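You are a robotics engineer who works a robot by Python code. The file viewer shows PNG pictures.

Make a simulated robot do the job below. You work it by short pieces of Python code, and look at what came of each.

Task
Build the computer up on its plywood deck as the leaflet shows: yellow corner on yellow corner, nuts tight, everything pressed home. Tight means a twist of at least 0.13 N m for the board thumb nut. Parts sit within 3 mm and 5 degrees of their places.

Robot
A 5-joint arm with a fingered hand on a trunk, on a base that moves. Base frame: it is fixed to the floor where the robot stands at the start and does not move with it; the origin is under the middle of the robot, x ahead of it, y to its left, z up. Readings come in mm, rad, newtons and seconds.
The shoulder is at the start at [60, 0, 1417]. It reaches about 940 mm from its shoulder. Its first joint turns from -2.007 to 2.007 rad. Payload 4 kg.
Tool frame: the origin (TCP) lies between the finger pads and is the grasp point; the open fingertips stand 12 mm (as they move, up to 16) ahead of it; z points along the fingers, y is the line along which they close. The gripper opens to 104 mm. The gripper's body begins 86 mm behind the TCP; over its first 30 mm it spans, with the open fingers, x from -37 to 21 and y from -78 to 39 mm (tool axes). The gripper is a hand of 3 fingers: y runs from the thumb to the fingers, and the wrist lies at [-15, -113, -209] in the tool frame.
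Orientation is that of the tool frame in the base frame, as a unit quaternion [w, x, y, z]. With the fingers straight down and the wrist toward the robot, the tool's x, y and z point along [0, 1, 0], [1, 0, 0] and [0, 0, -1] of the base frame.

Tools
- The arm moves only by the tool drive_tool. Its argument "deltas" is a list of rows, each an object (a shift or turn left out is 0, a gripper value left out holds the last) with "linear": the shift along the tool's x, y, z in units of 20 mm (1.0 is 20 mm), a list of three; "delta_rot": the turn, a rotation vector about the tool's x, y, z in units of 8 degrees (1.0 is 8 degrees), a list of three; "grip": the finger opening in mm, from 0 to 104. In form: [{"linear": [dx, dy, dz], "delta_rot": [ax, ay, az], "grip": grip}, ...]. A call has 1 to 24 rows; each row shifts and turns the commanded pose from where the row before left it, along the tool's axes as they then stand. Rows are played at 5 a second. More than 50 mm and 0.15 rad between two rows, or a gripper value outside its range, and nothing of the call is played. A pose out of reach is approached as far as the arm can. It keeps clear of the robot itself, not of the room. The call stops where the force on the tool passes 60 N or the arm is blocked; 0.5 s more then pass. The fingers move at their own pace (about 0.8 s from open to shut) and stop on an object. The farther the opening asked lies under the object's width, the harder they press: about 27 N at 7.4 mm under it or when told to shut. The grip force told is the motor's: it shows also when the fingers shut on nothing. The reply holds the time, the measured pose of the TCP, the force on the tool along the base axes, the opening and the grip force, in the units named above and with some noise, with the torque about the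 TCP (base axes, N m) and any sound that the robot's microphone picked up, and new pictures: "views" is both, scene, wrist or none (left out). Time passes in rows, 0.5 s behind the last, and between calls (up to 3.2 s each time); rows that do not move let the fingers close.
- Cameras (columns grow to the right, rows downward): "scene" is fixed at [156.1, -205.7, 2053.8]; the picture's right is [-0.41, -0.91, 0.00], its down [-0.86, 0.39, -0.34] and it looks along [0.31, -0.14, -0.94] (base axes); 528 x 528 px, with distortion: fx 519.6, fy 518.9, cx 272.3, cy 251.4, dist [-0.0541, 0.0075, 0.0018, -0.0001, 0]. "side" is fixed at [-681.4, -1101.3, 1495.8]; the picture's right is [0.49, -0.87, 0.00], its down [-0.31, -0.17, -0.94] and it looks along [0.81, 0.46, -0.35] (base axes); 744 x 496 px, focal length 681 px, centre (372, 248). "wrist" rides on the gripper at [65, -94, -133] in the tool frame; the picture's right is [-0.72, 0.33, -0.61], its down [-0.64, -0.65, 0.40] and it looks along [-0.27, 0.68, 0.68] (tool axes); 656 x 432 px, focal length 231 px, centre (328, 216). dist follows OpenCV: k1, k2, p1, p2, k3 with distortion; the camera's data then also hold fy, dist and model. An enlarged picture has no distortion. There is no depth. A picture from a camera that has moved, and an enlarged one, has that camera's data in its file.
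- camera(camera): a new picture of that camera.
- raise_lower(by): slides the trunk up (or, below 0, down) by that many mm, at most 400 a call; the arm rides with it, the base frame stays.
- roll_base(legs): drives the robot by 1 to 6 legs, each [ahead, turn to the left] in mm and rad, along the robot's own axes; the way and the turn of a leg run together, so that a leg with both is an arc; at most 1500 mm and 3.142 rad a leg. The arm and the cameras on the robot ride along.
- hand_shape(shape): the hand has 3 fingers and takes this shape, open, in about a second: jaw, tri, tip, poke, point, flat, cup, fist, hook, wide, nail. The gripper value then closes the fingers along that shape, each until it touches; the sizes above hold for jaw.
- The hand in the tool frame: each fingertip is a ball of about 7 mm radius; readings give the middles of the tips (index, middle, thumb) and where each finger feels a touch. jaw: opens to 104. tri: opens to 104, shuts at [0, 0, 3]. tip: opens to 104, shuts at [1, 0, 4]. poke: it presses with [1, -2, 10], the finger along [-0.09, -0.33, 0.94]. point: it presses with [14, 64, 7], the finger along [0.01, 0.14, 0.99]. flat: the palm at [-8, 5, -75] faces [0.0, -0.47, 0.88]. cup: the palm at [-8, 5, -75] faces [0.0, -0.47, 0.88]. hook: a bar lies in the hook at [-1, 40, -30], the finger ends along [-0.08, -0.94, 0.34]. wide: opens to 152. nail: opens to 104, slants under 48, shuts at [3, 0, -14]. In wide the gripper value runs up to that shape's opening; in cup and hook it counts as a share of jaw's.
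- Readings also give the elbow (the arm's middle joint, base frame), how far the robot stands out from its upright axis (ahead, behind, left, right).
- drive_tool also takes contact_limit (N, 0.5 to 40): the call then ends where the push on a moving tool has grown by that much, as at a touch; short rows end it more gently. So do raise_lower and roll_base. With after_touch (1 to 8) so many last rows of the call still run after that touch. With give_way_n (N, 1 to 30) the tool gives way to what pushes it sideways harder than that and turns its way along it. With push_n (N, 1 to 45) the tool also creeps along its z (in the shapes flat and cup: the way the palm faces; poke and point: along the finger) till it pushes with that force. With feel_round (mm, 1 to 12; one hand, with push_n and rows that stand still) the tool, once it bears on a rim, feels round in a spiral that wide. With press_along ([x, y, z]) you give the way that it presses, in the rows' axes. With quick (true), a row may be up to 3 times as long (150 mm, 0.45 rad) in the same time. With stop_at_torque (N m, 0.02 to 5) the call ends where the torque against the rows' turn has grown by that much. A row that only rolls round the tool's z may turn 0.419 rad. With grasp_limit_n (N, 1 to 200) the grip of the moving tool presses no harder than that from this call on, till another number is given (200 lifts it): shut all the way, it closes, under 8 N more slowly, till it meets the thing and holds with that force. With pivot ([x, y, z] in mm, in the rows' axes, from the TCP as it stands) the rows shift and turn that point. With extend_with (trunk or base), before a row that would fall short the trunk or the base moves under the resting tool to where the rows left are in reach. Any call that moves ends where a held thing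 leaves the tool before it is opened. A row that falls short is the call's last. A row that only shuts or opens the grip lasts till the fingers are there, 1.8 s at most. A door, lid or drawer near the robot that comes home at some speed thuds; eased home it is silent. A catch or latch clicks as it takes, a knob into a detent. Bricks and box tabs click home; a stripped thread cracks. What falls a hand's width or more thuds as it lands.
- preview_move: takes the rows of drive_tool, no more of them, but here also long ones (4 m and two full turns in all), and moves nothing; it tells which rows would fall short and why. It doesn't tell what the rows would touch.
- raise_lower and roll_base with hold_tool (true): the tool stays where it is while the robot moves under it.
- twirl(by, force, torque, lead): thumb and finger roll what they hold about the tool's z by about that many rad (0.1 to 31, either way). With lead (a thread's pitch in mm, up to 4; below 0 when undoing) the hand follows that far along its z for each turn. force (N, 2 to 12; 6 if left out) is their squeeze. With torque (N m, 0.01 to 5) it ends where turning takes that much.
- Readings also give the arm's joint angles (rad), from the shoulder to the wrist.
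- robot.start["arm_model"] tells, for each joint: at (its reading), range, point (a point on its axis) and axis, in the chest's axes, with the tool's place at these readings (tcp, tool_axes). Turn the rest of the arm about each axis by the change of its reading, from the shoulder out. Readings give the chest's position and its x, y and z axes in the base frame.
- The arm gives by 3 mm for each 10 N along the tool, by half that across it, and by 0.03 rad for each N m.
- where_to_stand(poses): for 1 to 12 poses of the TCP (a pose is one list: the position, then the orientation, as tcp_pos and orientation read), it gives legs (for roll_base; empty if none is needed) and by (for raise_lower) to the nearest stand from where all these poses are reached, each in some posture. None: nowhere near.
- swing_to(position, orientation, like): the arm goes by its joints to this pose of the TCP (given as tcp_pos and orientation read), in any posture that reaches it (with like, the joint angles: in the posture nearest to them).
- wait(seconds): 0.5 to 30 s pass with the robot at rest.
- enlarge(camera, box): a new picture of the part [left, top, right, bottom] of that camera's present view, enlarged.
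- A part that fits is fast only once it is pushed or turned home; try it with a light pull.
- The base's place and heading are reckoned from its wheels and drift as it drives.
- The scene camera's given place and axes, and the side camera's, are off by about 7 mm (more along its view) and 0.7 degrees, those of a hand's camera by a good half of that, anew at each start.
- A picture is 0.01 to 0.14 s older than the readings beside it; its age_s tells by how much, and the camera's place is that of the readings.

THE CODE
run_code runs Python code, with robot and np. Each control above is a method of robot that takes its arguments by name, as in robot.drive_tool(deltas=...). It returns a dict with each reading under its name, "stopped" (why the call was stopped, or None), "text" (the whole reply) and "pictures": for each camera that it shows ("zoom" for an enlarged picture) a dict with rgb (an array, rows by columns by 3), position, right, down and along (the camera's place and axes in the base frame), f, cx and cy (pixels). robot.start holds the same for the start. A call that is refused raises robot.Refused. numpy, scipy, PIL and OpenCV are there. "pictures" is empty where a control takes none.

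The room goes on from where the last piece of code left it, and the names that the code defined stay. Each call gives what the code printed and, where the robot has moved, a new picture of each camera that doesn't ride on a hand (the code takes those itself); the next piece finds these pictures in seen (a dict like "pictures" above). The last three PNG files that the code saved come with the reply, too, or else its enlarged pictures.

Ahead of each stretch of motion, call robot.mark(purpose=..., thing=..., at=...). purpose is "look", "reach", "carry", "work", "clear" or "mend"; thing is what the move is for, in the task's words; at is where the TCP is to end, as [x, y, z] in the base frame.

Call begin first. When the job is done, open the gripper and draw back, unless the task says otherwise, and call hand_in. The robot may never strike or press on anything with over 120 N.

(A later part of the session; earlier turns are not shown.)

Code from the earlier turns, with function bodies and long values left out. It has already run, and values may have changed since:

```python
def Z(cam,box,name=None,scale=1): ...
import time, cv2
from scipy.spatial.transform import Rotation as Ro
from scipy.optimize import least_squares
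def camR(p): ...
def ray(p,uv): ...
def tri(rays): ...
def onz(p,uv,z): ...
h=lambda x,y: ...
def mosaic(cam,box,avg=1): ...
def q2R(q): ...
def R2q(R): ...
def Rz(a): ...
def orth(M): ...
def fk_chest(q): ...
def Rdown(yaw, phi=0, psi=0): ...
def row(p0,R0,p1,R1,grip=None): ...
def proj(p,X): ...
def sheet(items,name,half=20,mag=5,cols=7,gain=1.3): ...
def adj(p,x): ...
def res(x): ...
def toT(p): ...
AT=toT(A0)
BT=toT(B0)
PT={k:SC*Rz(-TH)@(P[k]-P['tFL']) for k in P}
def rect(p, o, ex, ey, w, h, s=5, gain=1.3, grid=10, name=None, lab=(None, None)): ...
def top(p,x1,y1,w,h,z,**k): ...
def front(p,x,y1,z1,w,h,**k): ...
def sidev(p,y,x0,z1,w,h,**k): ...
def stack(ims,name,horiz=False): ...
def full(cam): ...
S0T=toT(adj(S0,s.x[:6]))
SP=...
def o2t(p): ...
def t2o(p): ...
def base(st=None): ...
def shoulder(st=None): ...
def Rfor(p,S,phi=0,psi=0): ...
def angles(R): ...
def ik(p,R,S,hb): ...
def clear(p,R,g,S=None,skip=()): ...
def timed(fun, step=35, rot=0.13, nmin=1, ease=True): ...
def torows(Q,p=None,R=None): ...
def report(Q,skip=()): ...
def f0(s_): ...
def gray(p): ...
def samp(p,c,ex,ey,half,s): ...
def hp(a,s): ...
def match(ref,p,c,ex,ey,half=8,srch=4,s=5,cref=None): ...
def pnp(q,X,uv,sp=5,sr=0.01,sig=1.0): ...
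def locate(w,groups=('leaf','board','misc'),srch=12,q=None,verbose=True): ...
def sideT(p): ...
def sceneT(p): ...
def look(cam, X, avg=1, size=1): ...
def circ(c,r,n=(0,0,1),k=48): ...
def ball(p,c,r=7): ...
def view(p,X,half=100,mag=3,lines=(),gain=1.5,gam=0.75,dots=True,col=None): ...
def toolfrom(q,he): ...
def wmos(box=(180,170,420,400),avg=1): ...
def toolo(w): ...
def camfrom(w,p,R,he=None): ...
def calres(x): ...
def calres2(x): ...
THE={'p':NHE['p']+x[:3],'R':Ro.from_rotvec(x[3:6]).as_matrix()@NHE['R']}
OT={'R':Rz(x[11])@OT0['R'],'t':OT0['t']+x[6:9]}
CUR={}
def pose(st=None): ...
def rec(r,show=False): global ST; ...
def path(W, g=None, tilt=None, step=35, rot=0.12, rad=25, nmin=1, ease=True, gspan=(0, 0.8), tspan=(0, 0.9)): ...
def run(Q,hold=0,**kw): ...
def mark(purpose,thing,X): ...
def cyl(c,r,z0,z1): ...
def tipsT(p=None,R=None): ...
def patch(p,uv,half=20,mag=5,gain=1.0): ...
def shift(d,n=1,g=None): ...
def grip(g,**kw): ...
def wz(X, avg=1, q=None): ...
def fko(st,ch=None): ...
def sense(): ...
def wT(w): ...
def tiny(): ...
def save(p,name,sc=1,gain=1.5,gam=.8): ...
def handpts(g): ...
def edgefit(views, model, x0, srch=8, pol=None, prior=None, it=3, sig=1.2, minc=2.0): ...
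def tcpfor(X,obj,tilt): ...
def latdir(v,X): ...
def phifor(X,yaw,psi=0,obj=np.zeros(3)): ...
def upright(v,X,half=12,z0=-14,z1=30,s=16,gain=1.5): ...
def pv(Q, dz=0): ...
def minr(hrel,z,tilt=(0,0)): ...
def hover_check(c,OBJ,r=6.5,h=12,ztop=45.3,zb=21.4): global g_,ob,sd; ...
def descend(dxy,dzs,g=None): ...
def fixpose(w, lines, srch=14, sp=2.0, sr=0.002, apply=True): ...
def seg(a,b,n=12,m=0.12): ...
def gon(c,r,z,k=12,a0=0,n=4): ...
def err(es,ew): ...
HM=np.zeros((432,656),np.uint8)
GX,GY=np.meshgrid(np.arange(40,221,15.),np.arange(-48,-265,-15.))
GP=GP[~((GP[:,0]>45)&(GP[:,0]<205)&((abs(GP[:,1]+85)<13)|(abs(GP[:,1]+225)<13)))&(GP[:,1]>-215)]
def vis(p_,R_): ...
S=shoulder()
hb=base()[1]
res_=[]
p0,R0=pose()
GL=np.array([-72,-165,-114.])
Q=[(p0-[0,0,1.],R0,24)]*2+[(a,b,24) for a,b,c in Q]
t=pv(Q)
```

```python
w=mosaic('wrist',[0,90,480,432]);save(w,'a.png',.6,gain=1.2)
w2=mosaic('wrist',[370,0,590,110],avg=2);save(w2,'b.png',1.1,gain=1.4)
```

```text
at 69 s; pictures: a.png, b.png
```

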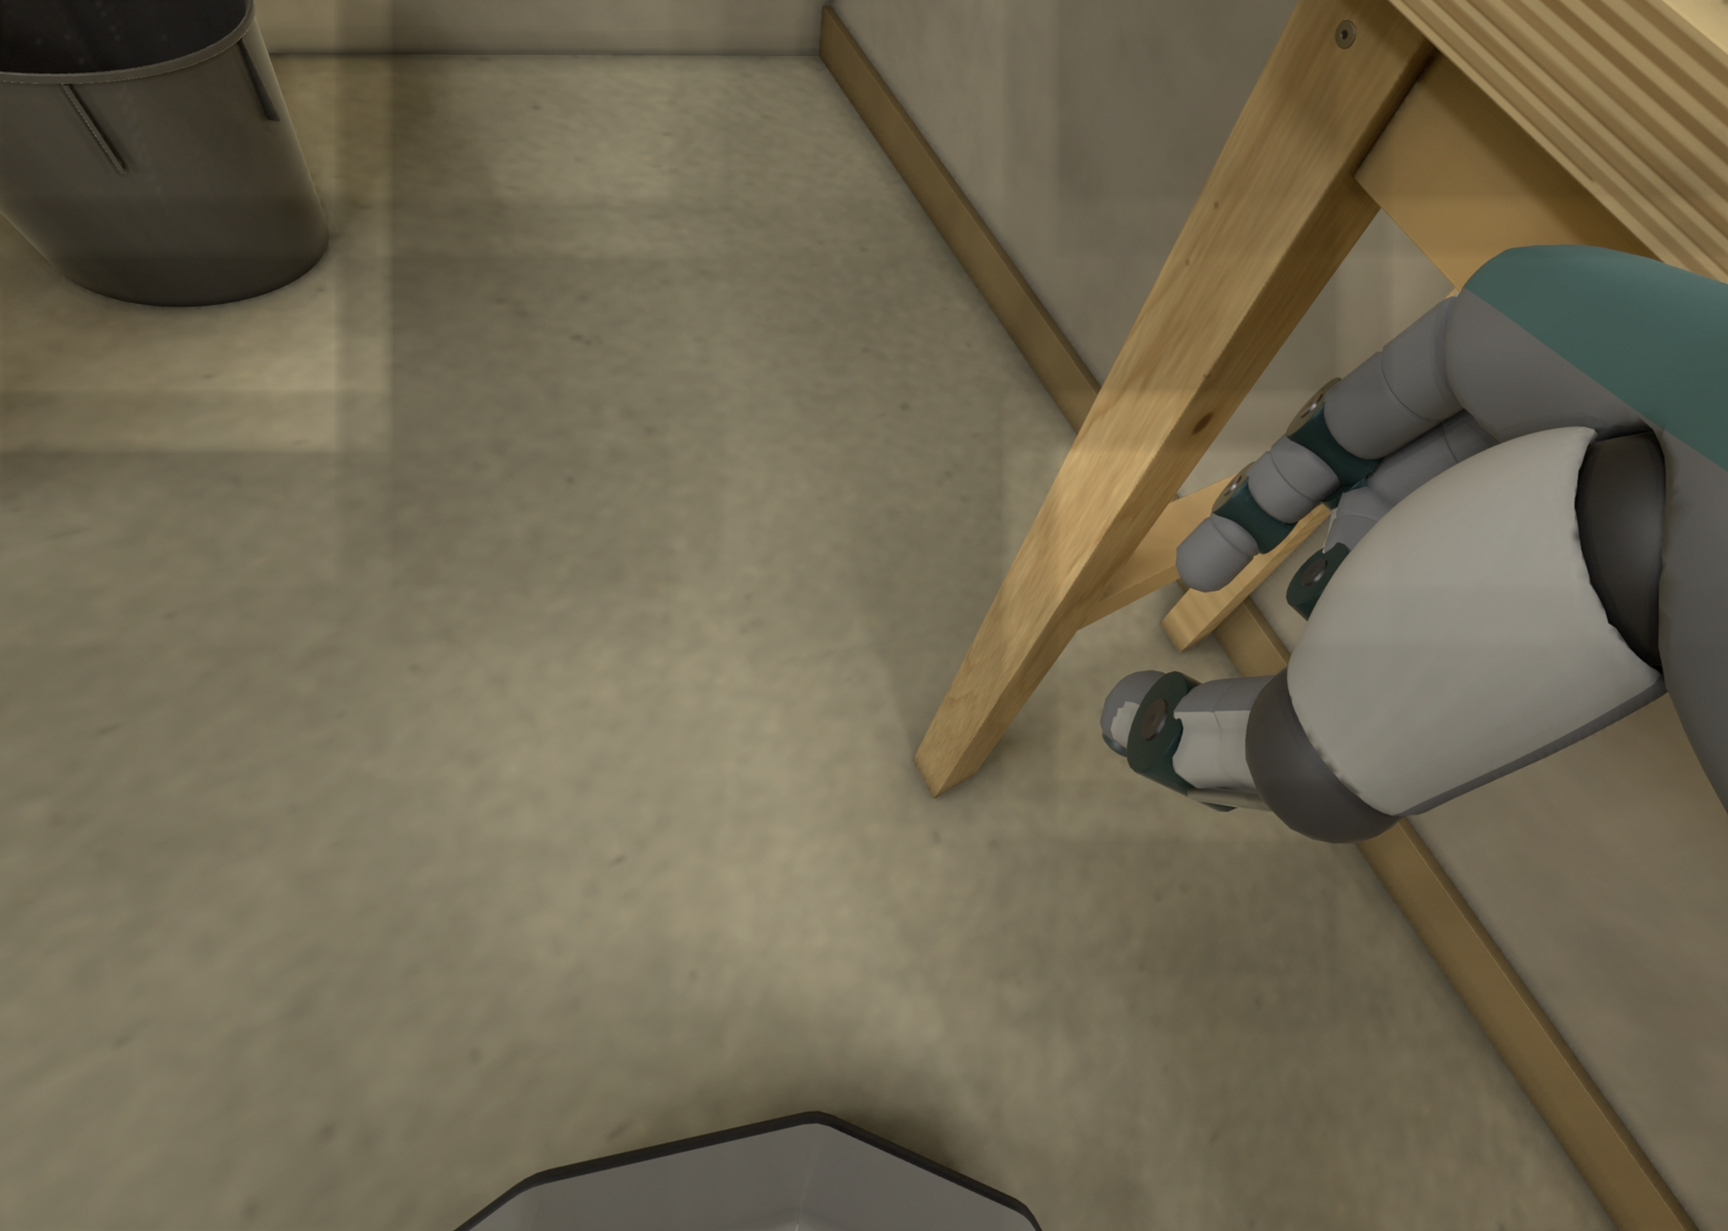

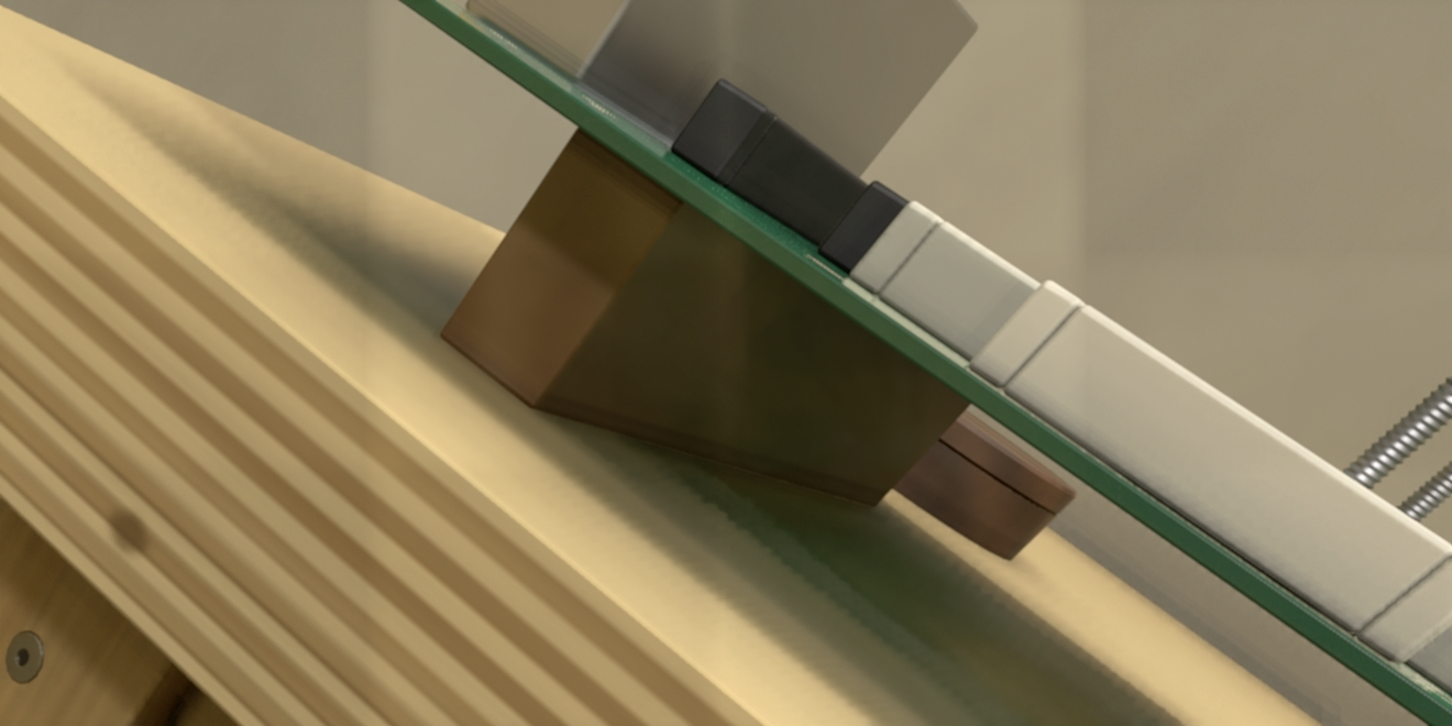

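```python
q=wT(w)
for n,uv in [('bin r',(327,245)),('bin f',(190,305)),('bin l',(70,280)),('corner',(822,57)),('skirt',(1070,428)),('skirt2',(1620,1225)),('leg',(937,797)),('legl',(917,762)),('legr',(977,770))]: print(n,onz(q,np.array(uv)/.6,-860))
c,hb=base()
def shifted(dz):
    p_=dict(S0T);p_['position']=S0T['position']-[0,0,dz];return p_
for obs in ([((84,108),1417),((152,228),1297),((52,62),1447),((113,168),1375)],):
    X,e_=tri([ray(shifted(z-1375),uv) for uv,z in obs]);print(X,Rz(-hb)@(X-c),e_)
for uv in [(113,168),(110,520),(0,112)]:
    Y=onz(S0T,uv,X[2]);print(Rz(-hb)@(Y-c))
print(Rz(-hb)@(onz(S0T,(172,428),c[2]-150)-c),c,np.degrees(hb),ST['stands out'])
tiny()
```

```text
bin r [-224.2   773.73 -860.  ]
bin f [-333.78  710.75 -860.  ]
bin l [-404.23  761.07 -860.  ]
corner [ 452.18 1101.73 -860.  ]
skirt [ 446.31  277.92 -860.  ]
skirt2 [ 456.34 -787.56 -860.  ]
leg [  66.03  -66.52 -860.  ]
legl [  64.6  -26.5 -860. ]
legr [ 112.41  -63.68 -860.  ]
[-116.79 -376.48  976.63] [ 61.84 204.44 460.42] [1.6162125155998293, 0.5152722494176967, 0.8031630450133581, 1.3032167373025851]
[ 60.6  203.83 460.42]
[-35.01  95.08 460.42]
[ 42.8  267.26 460.42]
[ -71.94  185.19 -150.  ] [-321.18 -438.49  516.21] -56.292655862396145 [286.0, 286.0, 404.0, 326.0]
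at 69 s; pictures: t.png
```

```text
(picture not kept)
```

```python
def simlegs(legs,c=None,h=None,n=20):
    if c is None: c,h=base();c=c[:2]
    c=np.array(c[:2],float);out=[]
    for d,t in legs:
        for i in range(n):
            h+=t/n/2;c=c+d/n*np.array([np.cos(h),np.sin(h)]);h+=t/n/2;out.append(np.r_[c,h])
    return np.array(out)
def baseclear(T):
    def dbox(lo,hi): return np.linalg.norm(np.maximum(0,np.maximum(np.array(lo)-T[:,:2],T[:,:2]-np.array(hi))),axis=1).min()-286
    return dict(legL=round(dbox([58,-68],[400,-26])),legR=round(dbox([58,-1100],[400,-955])),bin=round(np.linalg.norm(T[:,:2]-[-315,815],axis=1).min()-286-140),wall=round(446-286-T[:,0].max()))
def mk(x): return [[x[0],np.radians(-33.7)],[x[1],np.radians(x[2])],[x[3],0],[0,np.radians(-20-x[2])]]
def fr(x):
    T=simlegs(mk(x));d=np.linalg.norm(T[:,:2]-[58,-26],axis=1).min()
    return np.r_[T[-1,:2]-[119.5,396],(d-286-110)*.3,(x[2]+72)*.2,(x[0]+400)*.01]
sl=least_squares(fr,[-400,-450,-70,-250]);legs=[[round(float(a),1),round(float(b),4)] for a,b in mk(sl.x)];T=simlegs(legs);print(legs,T[-1,:2],np.degrees(T[-1,2]),baseclear(T))
p0,R0=pose();S=shoulder();hb=base()[1];GE=np.r_[S[:2]+330*np.array([np.cos(hb+.45),np.sin(hb+.45)]),95]
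Q=path([[-66,-165,75],[75,-330,88],[80,-540,92],GE],tilt=(0,0),rad=70,step=46,tspan=(0.05,.4));report(Q);t=pv(Q);print(t,GE)
tiny()
```

```text
[[-404.6, -0.5882], [-536.6, -1.3305], [-256.4, 0.0], [0.0, 0.9814]] [119.54 396.05] -109.99599000000804 {'legL': 109, 'legR': 375, 'bin': 87, 'wall': 40}
rows 18 clear (15.1, 'table', 5, 1) | q (array([-1.89,  1.05,  1.83, -1.03,  0.  ]), array([-0.4 ,  1.64,  2.46, -0.87,  0.45]), 483)
would fall short: row 11, 12, 13, 14, 15, 16, 17, 18 (row 11: the arm would meet the robot's body; short by 14.0 mm and 0.035 rad; another posture of the arm reaches the last pose; with extend_with the robot looks for a place from which the rows are in reach) [  -3.91 -655.67   95.  ]
at 69 s; pictures: scene, side, t.png
```

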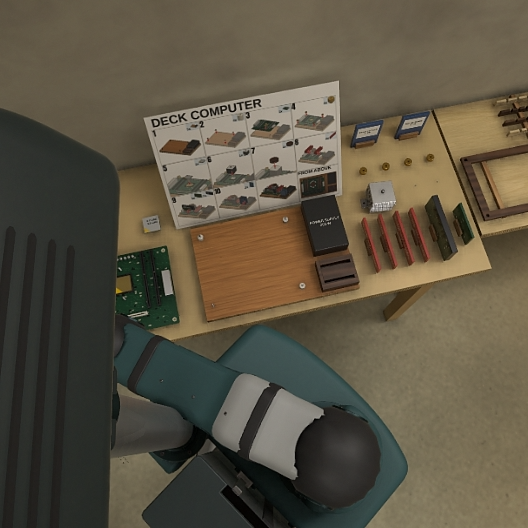

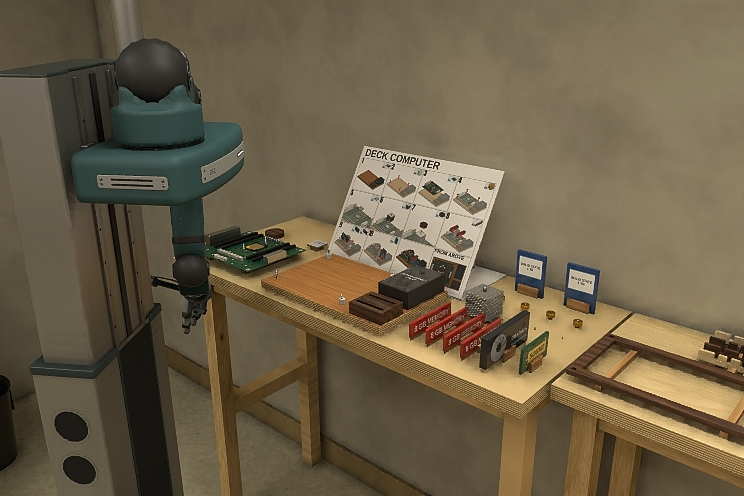

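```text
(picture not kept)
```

```python
def pol(r_,hdeg,z):
    S=shoulder();return np.r_[S[:2]+r_*np.array([np.cos(np.radians(hdeg)),np.sin(np.radians(hdeg))]),z]
GE=pol(375,-33,100)
Q=path([[-68,-160,80],pol(430,30,95),pol(430,5,98),pol(410,-15,100),GE],tilt=(0,0),rad=70,step=46,tspan=(0.05,.4));report(Q);t=pv(Q);print(t,GE)
if t.startswith('every'):
    mark('mend','spacer',[130,-20,100]);run(Q)
    rec(robot.roll_base(legs=legs));print(base(),shoulder())
    w=wmos((100,100,440,432));q=locate(w,srch=20);print(toolfrom(q,THE)[0],np.degrees(angles(toolfrom(q,THE)[1])));save(w,'a.png',.4)
```

```text
rows 20 clear (15.8, 'table', 5, 1) | q (array([-1.89,  1.01,  1.83, -1.04,  0.  ]), array([-0.37,  1.64,  2.36, -0.75,  0.45]), 484)
every row is in reach [  26.28 -692.37  100.  ]
T [  28.37 -691.38  102.14] ypp [-35.09  -0.    -0.22] F [ 0.56 -0.7  -0.2 ] gap 25.6 gf 0.0
T [123.31 -35.09 102.67] ypp [-88.61  -0.18  -0.11] F [ 0.48  1.12 -0.5 ] gap 25.6 gf 0.1 cut short: leg 2
(array([119.09, 396.72, 517.01]), np.float64(-1.9175938533693144)) [ 99.75 340.32 517.01]
n 10 inl 10 med px 0.28 sd [0.66 0.33 0.67] [0.12 0.14 0.06]
[116.41 -34.91 101.42] [-89.01   0.08  -0.11]
at 84 s; pictures: scene, side, a.png
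```

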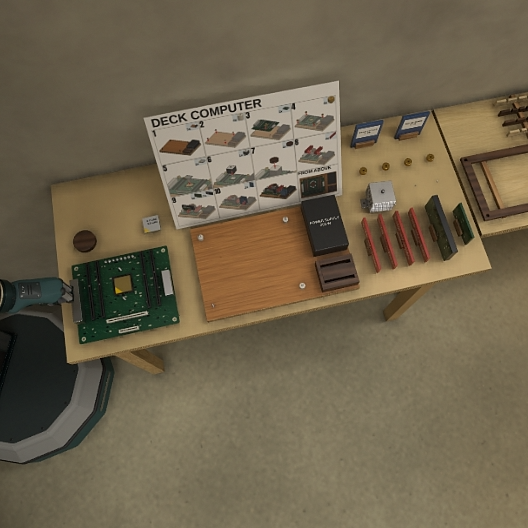

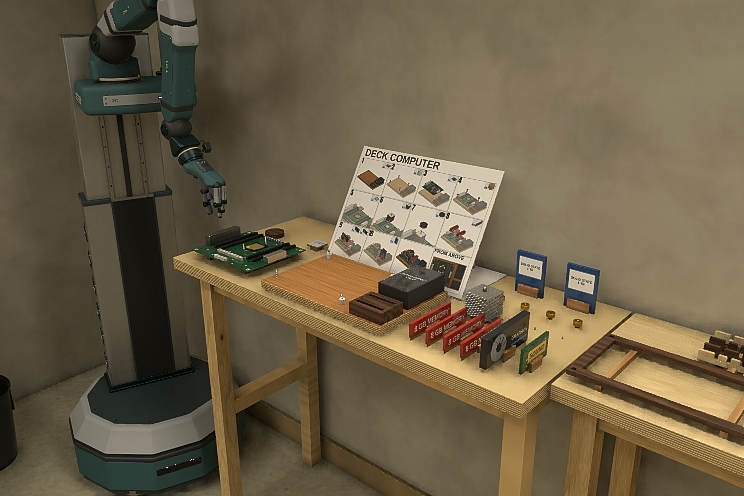

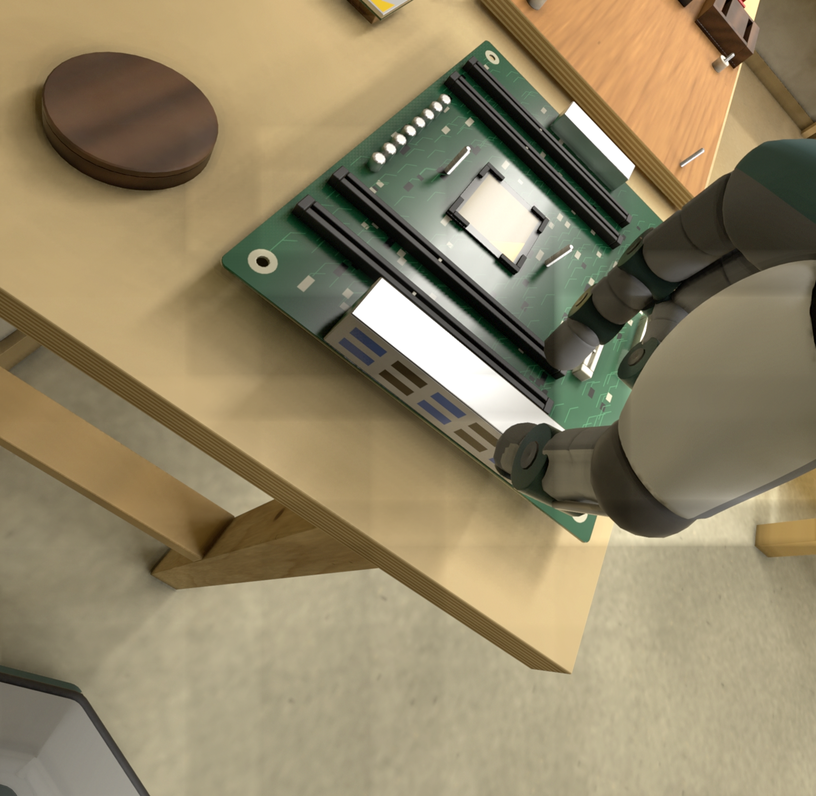

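```python
print([l for l in ST['text'].split('\n') if 'leg' in l],ST['stopped'])
def relocate(q,yaw=True):
    pt,Rt=toolfrom(q,THE);p_,R_=pose()
    if yaw:
        a=Ro.from_matrix(Rt@R_.T).as_rotvec()[2];OT['R']=Rz(a)@OT['R']
    OT['t']=OT['t']+pt-pose()[0];print('moved',pt-p_,np.degrees(Ro.from_matrix(Rt@R_.T).as_rotvec()),'S',shoulder())
relocate(q)
g_=wz(PT['hBL'],avg=2);a=look('scene',PT['hBL'],avg=2)
stack([view(g_,PT['hBL'],200,2,gain=1.5),view(a,PT['hBL'],66,6),view(AT,PT['hBL'],66,6)],'a.png',True)
```

```text
['cut short: leg 2'] None
moved [-6.9   0.18 -1.24] [ 0.   -0.26 -0.4 ] S [ 95.47 340.65 515.76]
at 84 s; pictures: none, as the robot has not moved
```

View /workdir/runs/start0/a.png

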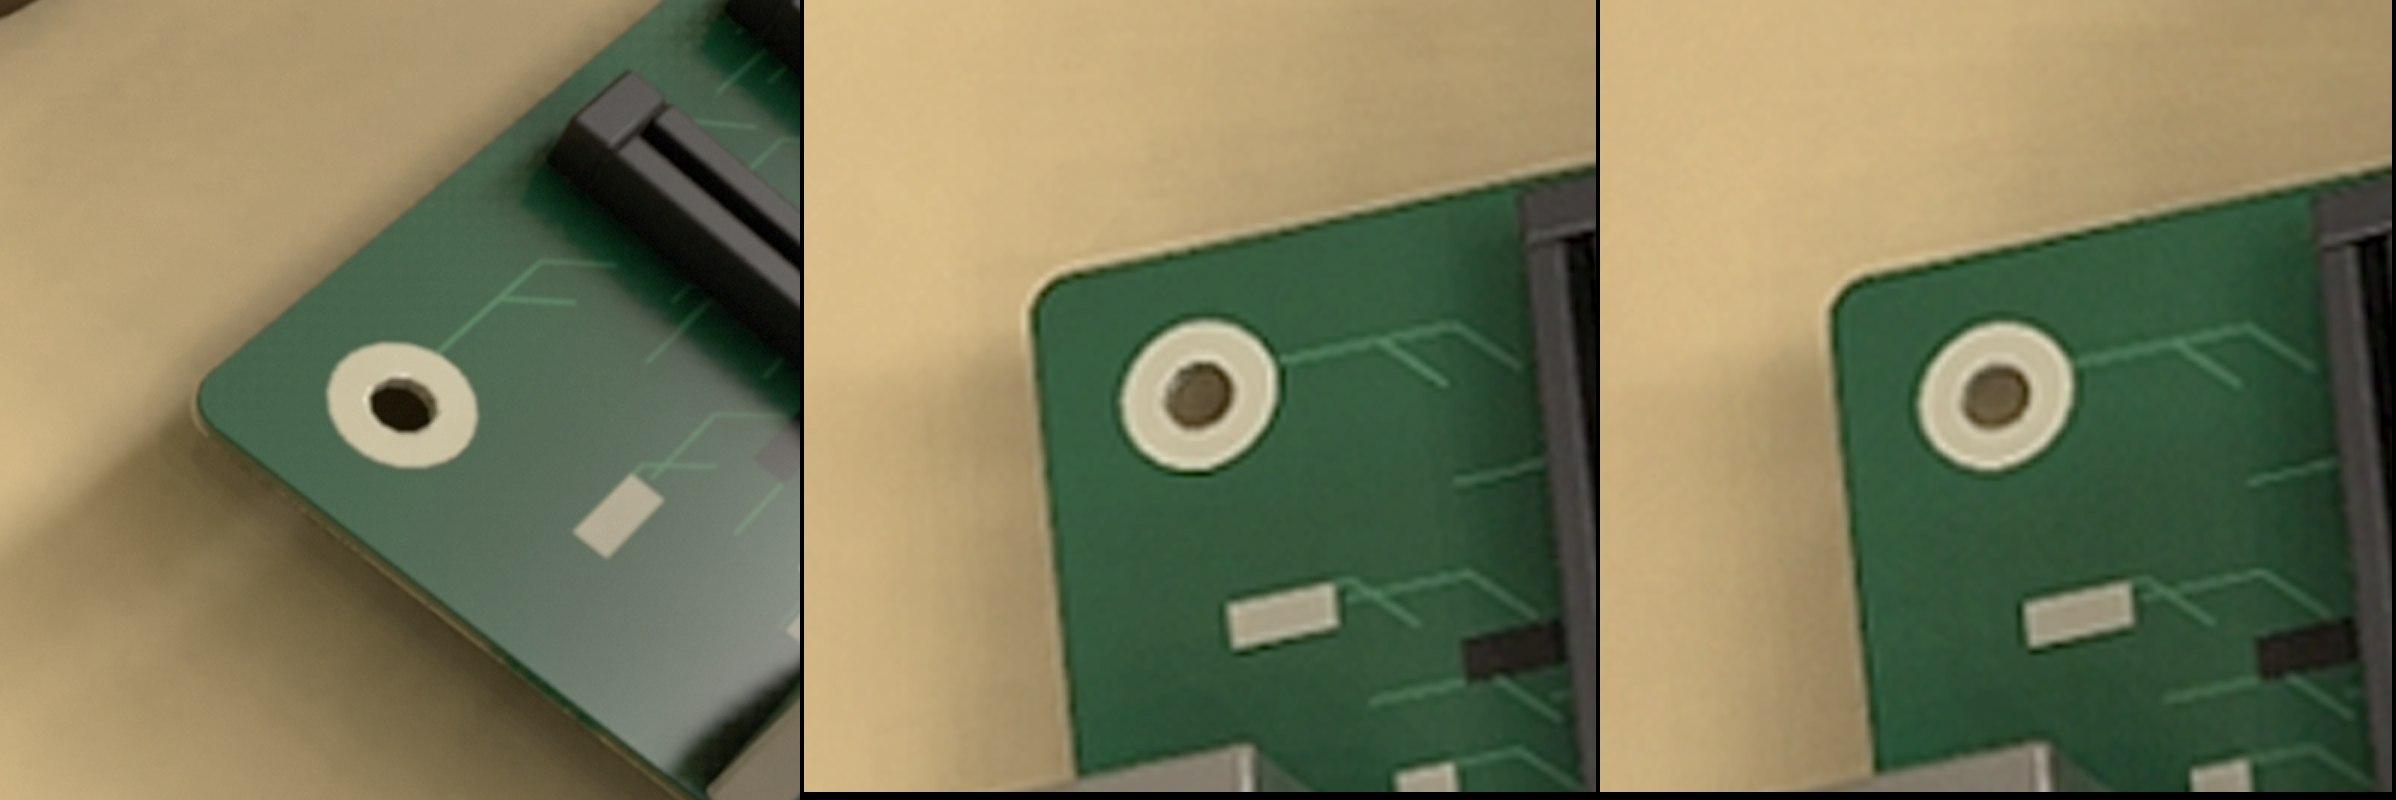

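```python
m1=mosaic('scene',[0,230,528,528]);save(m1,'a.png',.55,gain=1.3)
m2=mosaic('scene',[0,150,200,300]);save(m2,'b.png',.8,gain=1.3)
```

```text
at 84 s; pictures: a.png, b.png
```

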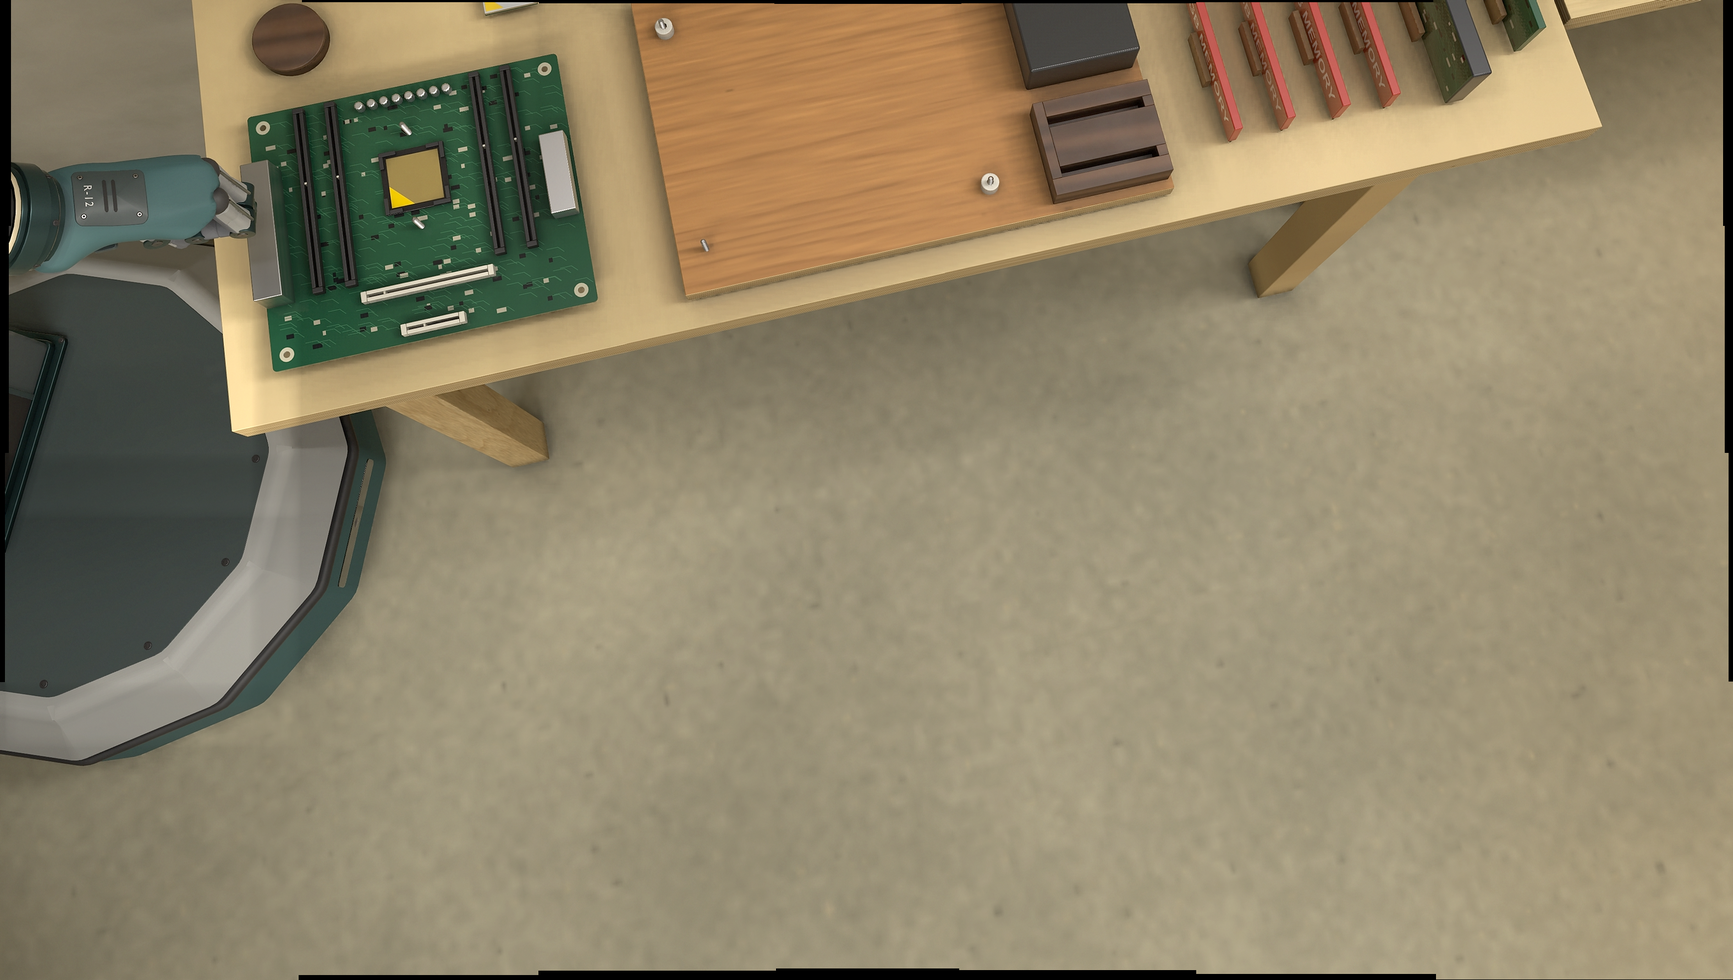

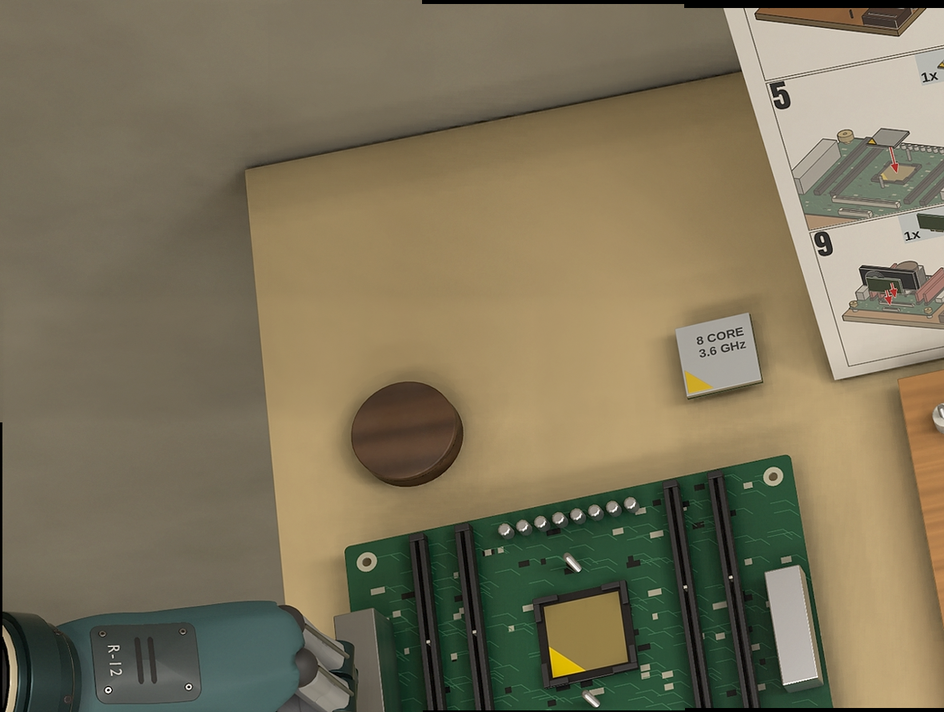

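```python
GL=np.array([135,62,-62.])
Q=path([[132,55,70],GL],tilt=(0,0),rad=40,step=40);report(Q);t=pv(Q);print(t)
if not t.startswith('every'):
    Q=path([[128,10,58],[132,55,25],GL],tilt=(0,0),rad=25,step=35);report(Q);t=pv(Q);print(t)
if t.startswith('every'):
    mark('mend','spacer',GL);run(Q)
    w=mosaic('wrist',[0,0,560,432]);save(w,'a.png',.5,gain=1.4)
```

```text
rows 7 clear (13.6, 'table', 5, 5) | q (array([-0.44,  1.05,  2.12, -1.25, -0.  ]), array([-0.38,  1.62,  2.45, -0.95,  0.  ]), 405)
every row is in reach
T [135.19  62.68 -62.45] ypp [-85.17  -0.     0.01] F [ 0.82 -0.03  0.4 ] gap 25.6 gf 0.0
at 86 s; pictures: scene, side, a.png
```

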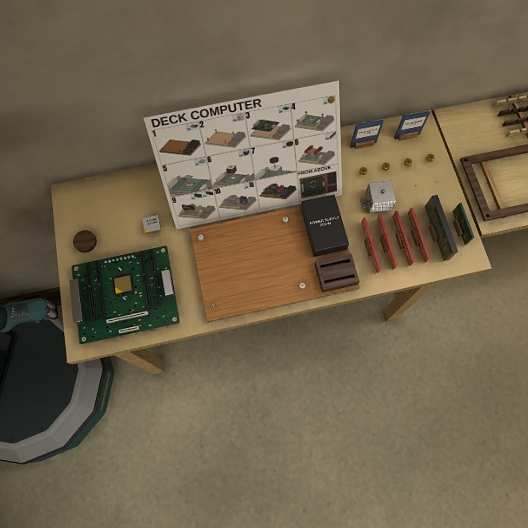

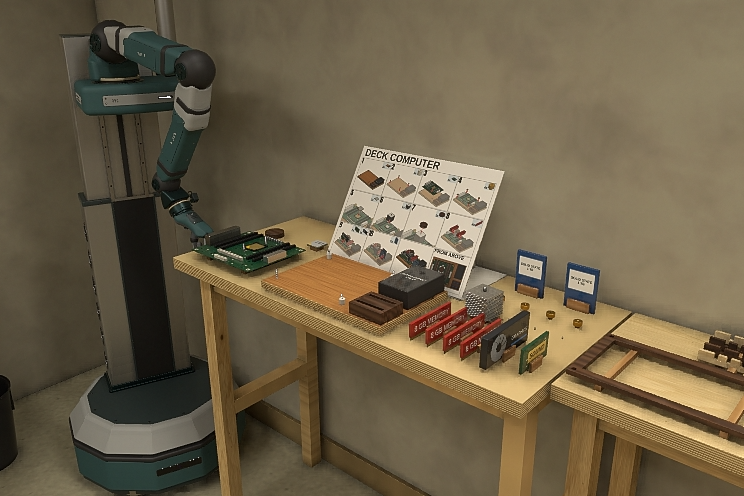

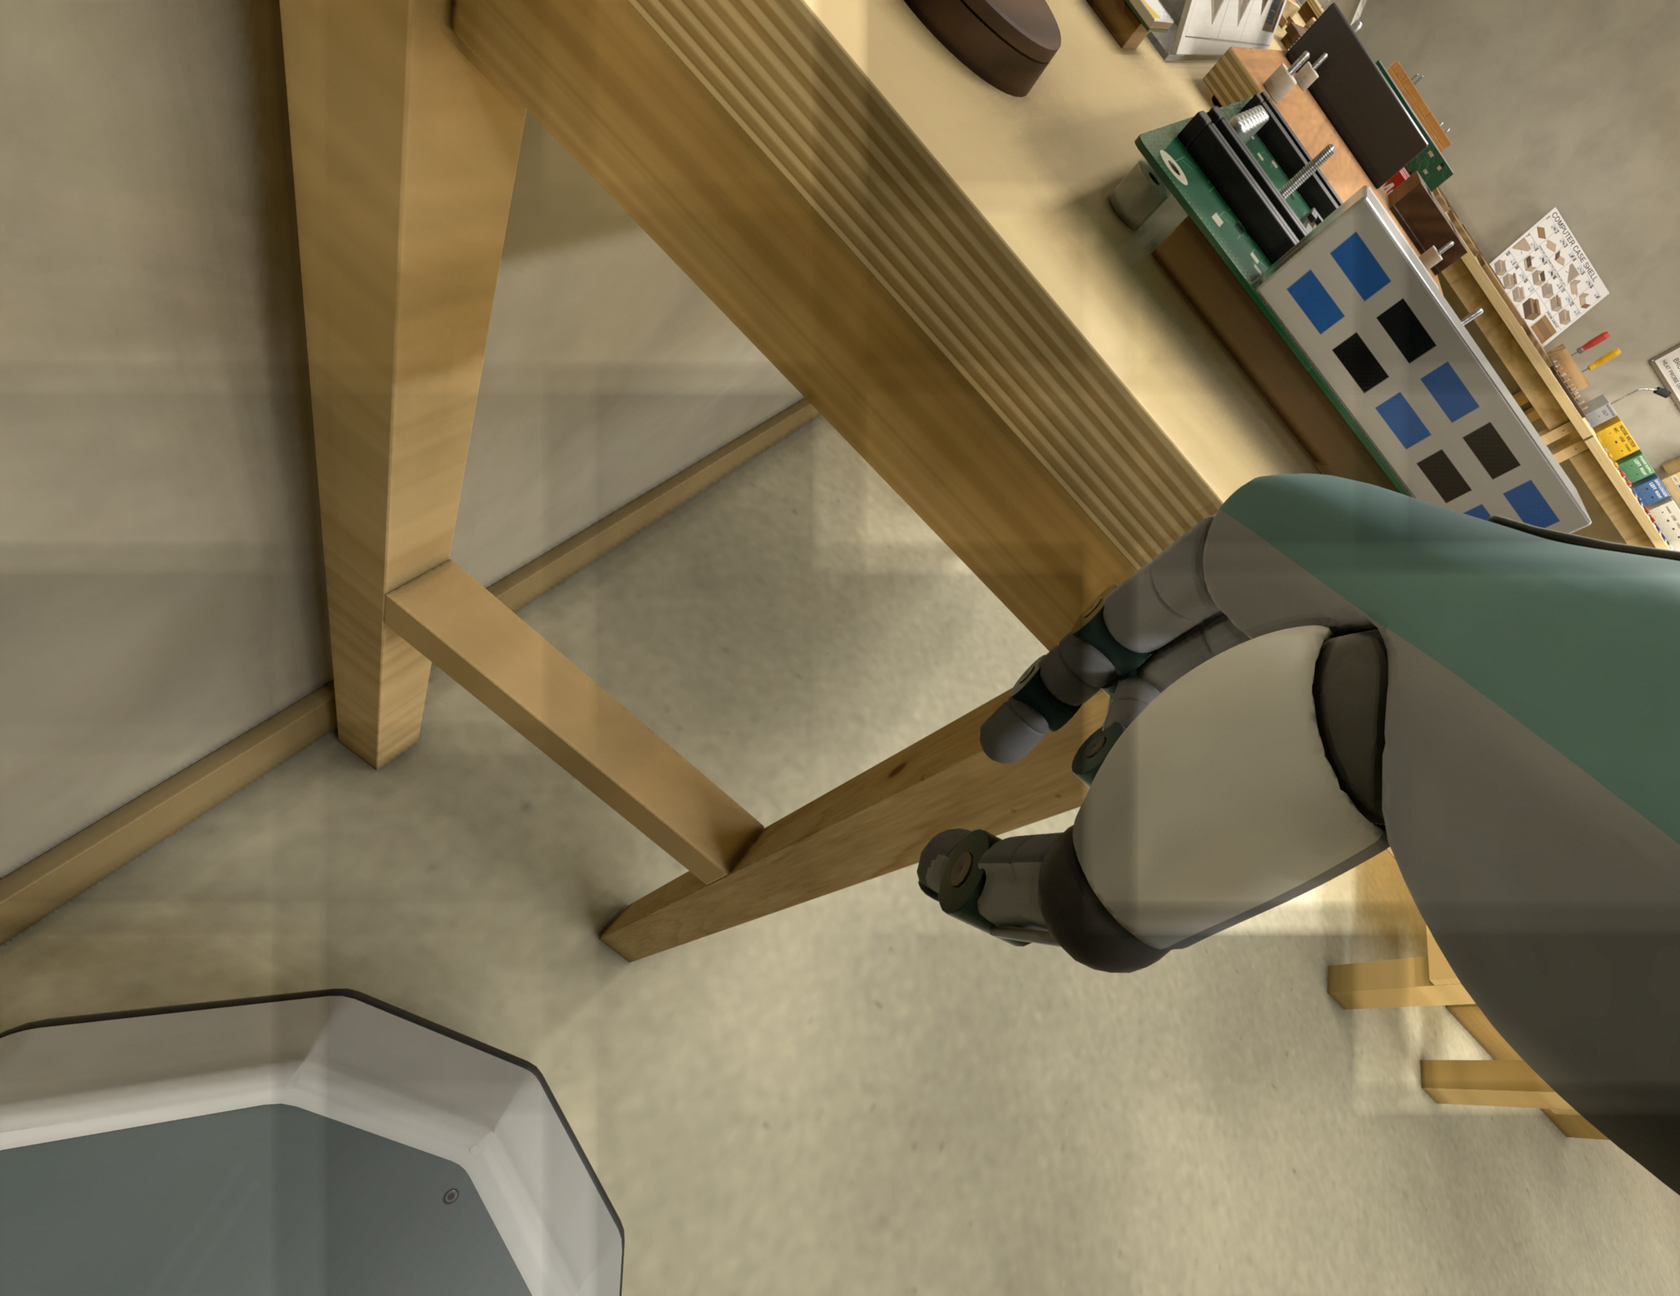

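```python
q=wT(w);print(onz(q,(2*1128,2*207),0))
g_=wz([213,-61,8],avg=3)
Lb=[circ(PT['hBL'],5.1),seg([220.4,-50,23.7],[220.4,-75,23.7]),seg([215,-40.3,23.7],[180,-40.3,23.7]),seg([76,-40,50.7],[176,-40,50.7],20),seg([175.7,-40,25],[175.7,-40,49],10)]
X=np.array([213,-61.])
stack([view(g_,[213,-61,10],150,2.5,cyl(X,6.5,0,12)+Lb,gain=2.2),view(g_,[213,-61,10],150,2.5,gain=2.2)],'a.png',True)
```

```text
[214.84 -85.78   0.  ]
at 86 s; pictures: a.png
```

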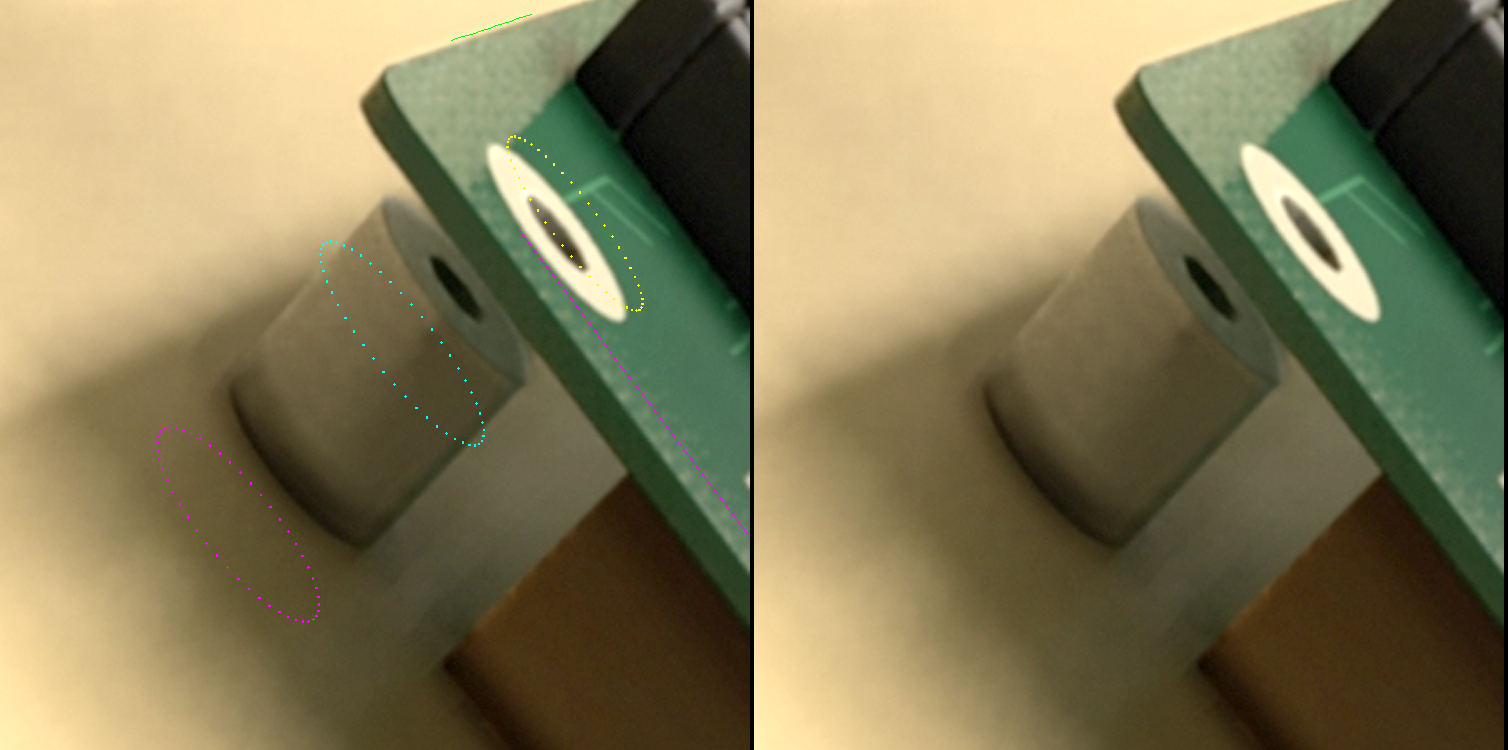

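```python
uv0=proj(g_,[213,-61,10]);f_=lambda a:uv0+(np.array(a)-375)/2.5
print(onz(g_,f_((557,234)),23.7),onz(g_,f_((456,288)),12),onz(g_,f_((474,278)),12),onz(g_,f_((446+18,663-10)),0))
x=fixpose(mosaic('wrist',[330,0,520,130]),Lb[:3]+[seg([200,-78,1],[200,-78,14]),seg([195,-78,0],[150,-78,0],20)],srch=12,sr=0.001,apply=False)
g2=dict(g_);g2['position']=g_['position']+x[:3]
print(onz(g2,f_((557,234)),23.7),onz(g2,f_((456,288)),12))
stack([top(look('scene',[215,-88,12],avg=3),240,-65,50,45,12,s=12,grid=5,gain=1.6)],'a.png')
```

```text
[209.91 -46.13  23.7 ] [214.21 -77.25  12.  ] [214.21 -81.97  12.  ] [199.61 -79.83   0.  ]
hand is off by [-0.3  -4.44 -0.75] [-0.58  0.11  0.02] (101, 96, 0.54)
[209.34 -46.77  23.7 ] [213.63 -78.3   12.  ]
at 86 s; pictures: a.png
```

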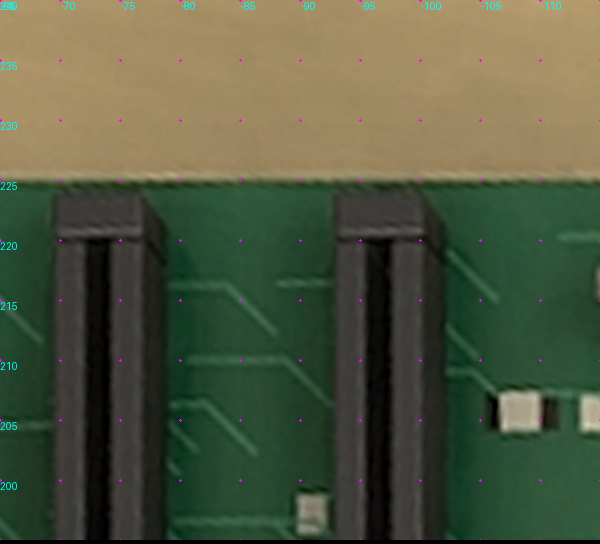

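```python
SP['lost']=np.array([214.2,-81.])
BT_=(np.radians(0),np.radians(-12))
mark('mend','board',[124,-50,41])
Q=path([[132,58,30],[127,5,62],[125,-20,85]],tilt=BT_,rad=25,step=35,tspan=(.45,1));report(Q);t=pv(Q);print(t)
if t.startswith('every'):
    run(Q);rec(robot.hand_shape(shape='tri'),False)
    w=wmos((100,60,440,400));q=locate(w,groups=('board',),srch=5);relocate(q,yaw=False)
    S=shoulder()
    def yawdiff(xg,tilt=BT_):
        a=np.array([xg,-50.,41]);b=a+[10.2,-300,11.3];return np.degrees([angles(Rfor(a,S,*tilt))[0],angles(Rfor(b,S,*tilt))[0]])
    for xg in (118,122,126,130): print(xg,yawdiff(xg))
tiny()
```

```text
rows 7 clear (14.1, 'table', 5, 0) | q (array([-0.44,  1.21,  2.17, -1.33,  0.  ]), array([-0.39,  1.57,  2.39, -1.24,  0.  ]), 389)
every row is in reach
T [125.2  -20.96  85.18] ypp [-87.96   0.08 -12.14] F [ 0.33 -0.14  0.4 ] gap 25.6 gf 0.1
T [125.15 -20.46  84.76] ypp [-87.96   0.08 -12.14] F [ 0.55 -0.19  0.4 ] gap 95.3 gf 0.1
n 11 inl 11 med px 0.14 sd [0.48 0.3  0.62] [0.1  0.09 0.07]
moved [-0.29  0.07  0.38] [ 0.03 -0.14 -0.02] S [ 95.37 341.23 516.15]
118 [-88.9  -88.54]
122 [-88.32 -88.2 ]
126 [-87.73 -87.87]
130 [-87.15 -87.54]
at 88 s; pictures: scene, side, t.png
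```

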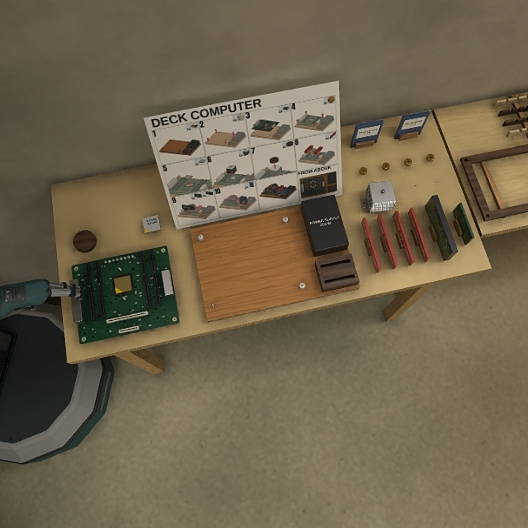

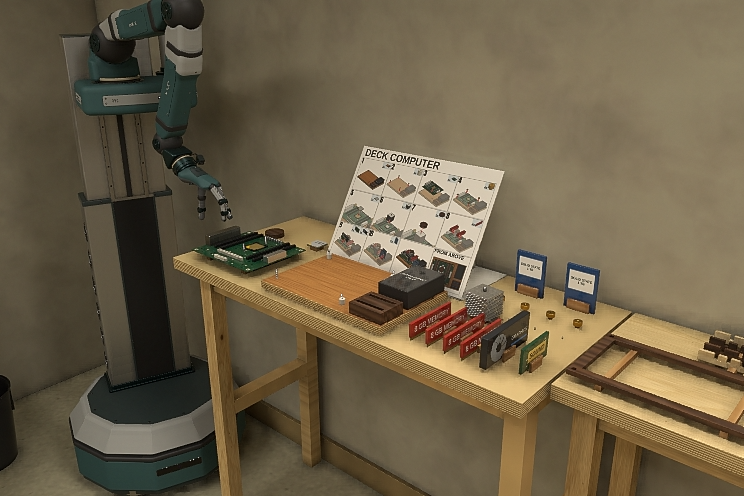

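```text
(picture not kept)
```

```python
MID=np.array([-0.3,-0.6,3.5]);X=np.array([124,-49.8,37.])
ph=phifor(X,np.radians(-90),BT_[1],MID);BTILT=(ph,BT_[1]);G=tcpfor(X,MID,BTILT);print(np.degrees(ph),G)
Q=path([G+[0,0,42],G+[0,0,26]],tilt=BTILT,g=29,rad=10,step=9,gspan=(0,.7));t=pv(Q);print(t,len(Q))
run(Q,grasp_limit_n=200)
run(path([G],tilt=BTILT,step=9),contact_limit=4)
pt,Rt=pose();print(tipsT())
a=look('scene',pt);sd=look('side',pt);g_=wz(pt)
stack([view(g_,pt,200,1.2),view(sd,pt,120,2),view(a,pt,120,2)],'a.png',True)
```

```text
1.7084542072527953 [124.2  -49.66  40.56]
every row is in reach 7
T [124.48 -49.87  67.12] ypp [-90.05   1.68 -12.  ] F [ 0.26 -0.25  0.  ] gap 29.6 gf 0.0
T [123.68 -50.63  39.77] ypp [-90.12   1.64 -12.23] F [ 0.53 -0.09  0.1 ] gap 28.3 gf 0.0
[[132.64 -73.27  41.15]
 [115.33 -73.45  41.1 ]
 [123.82 -30.68  31.76]]
at 92 s; pictures: scene, side, a.png
```

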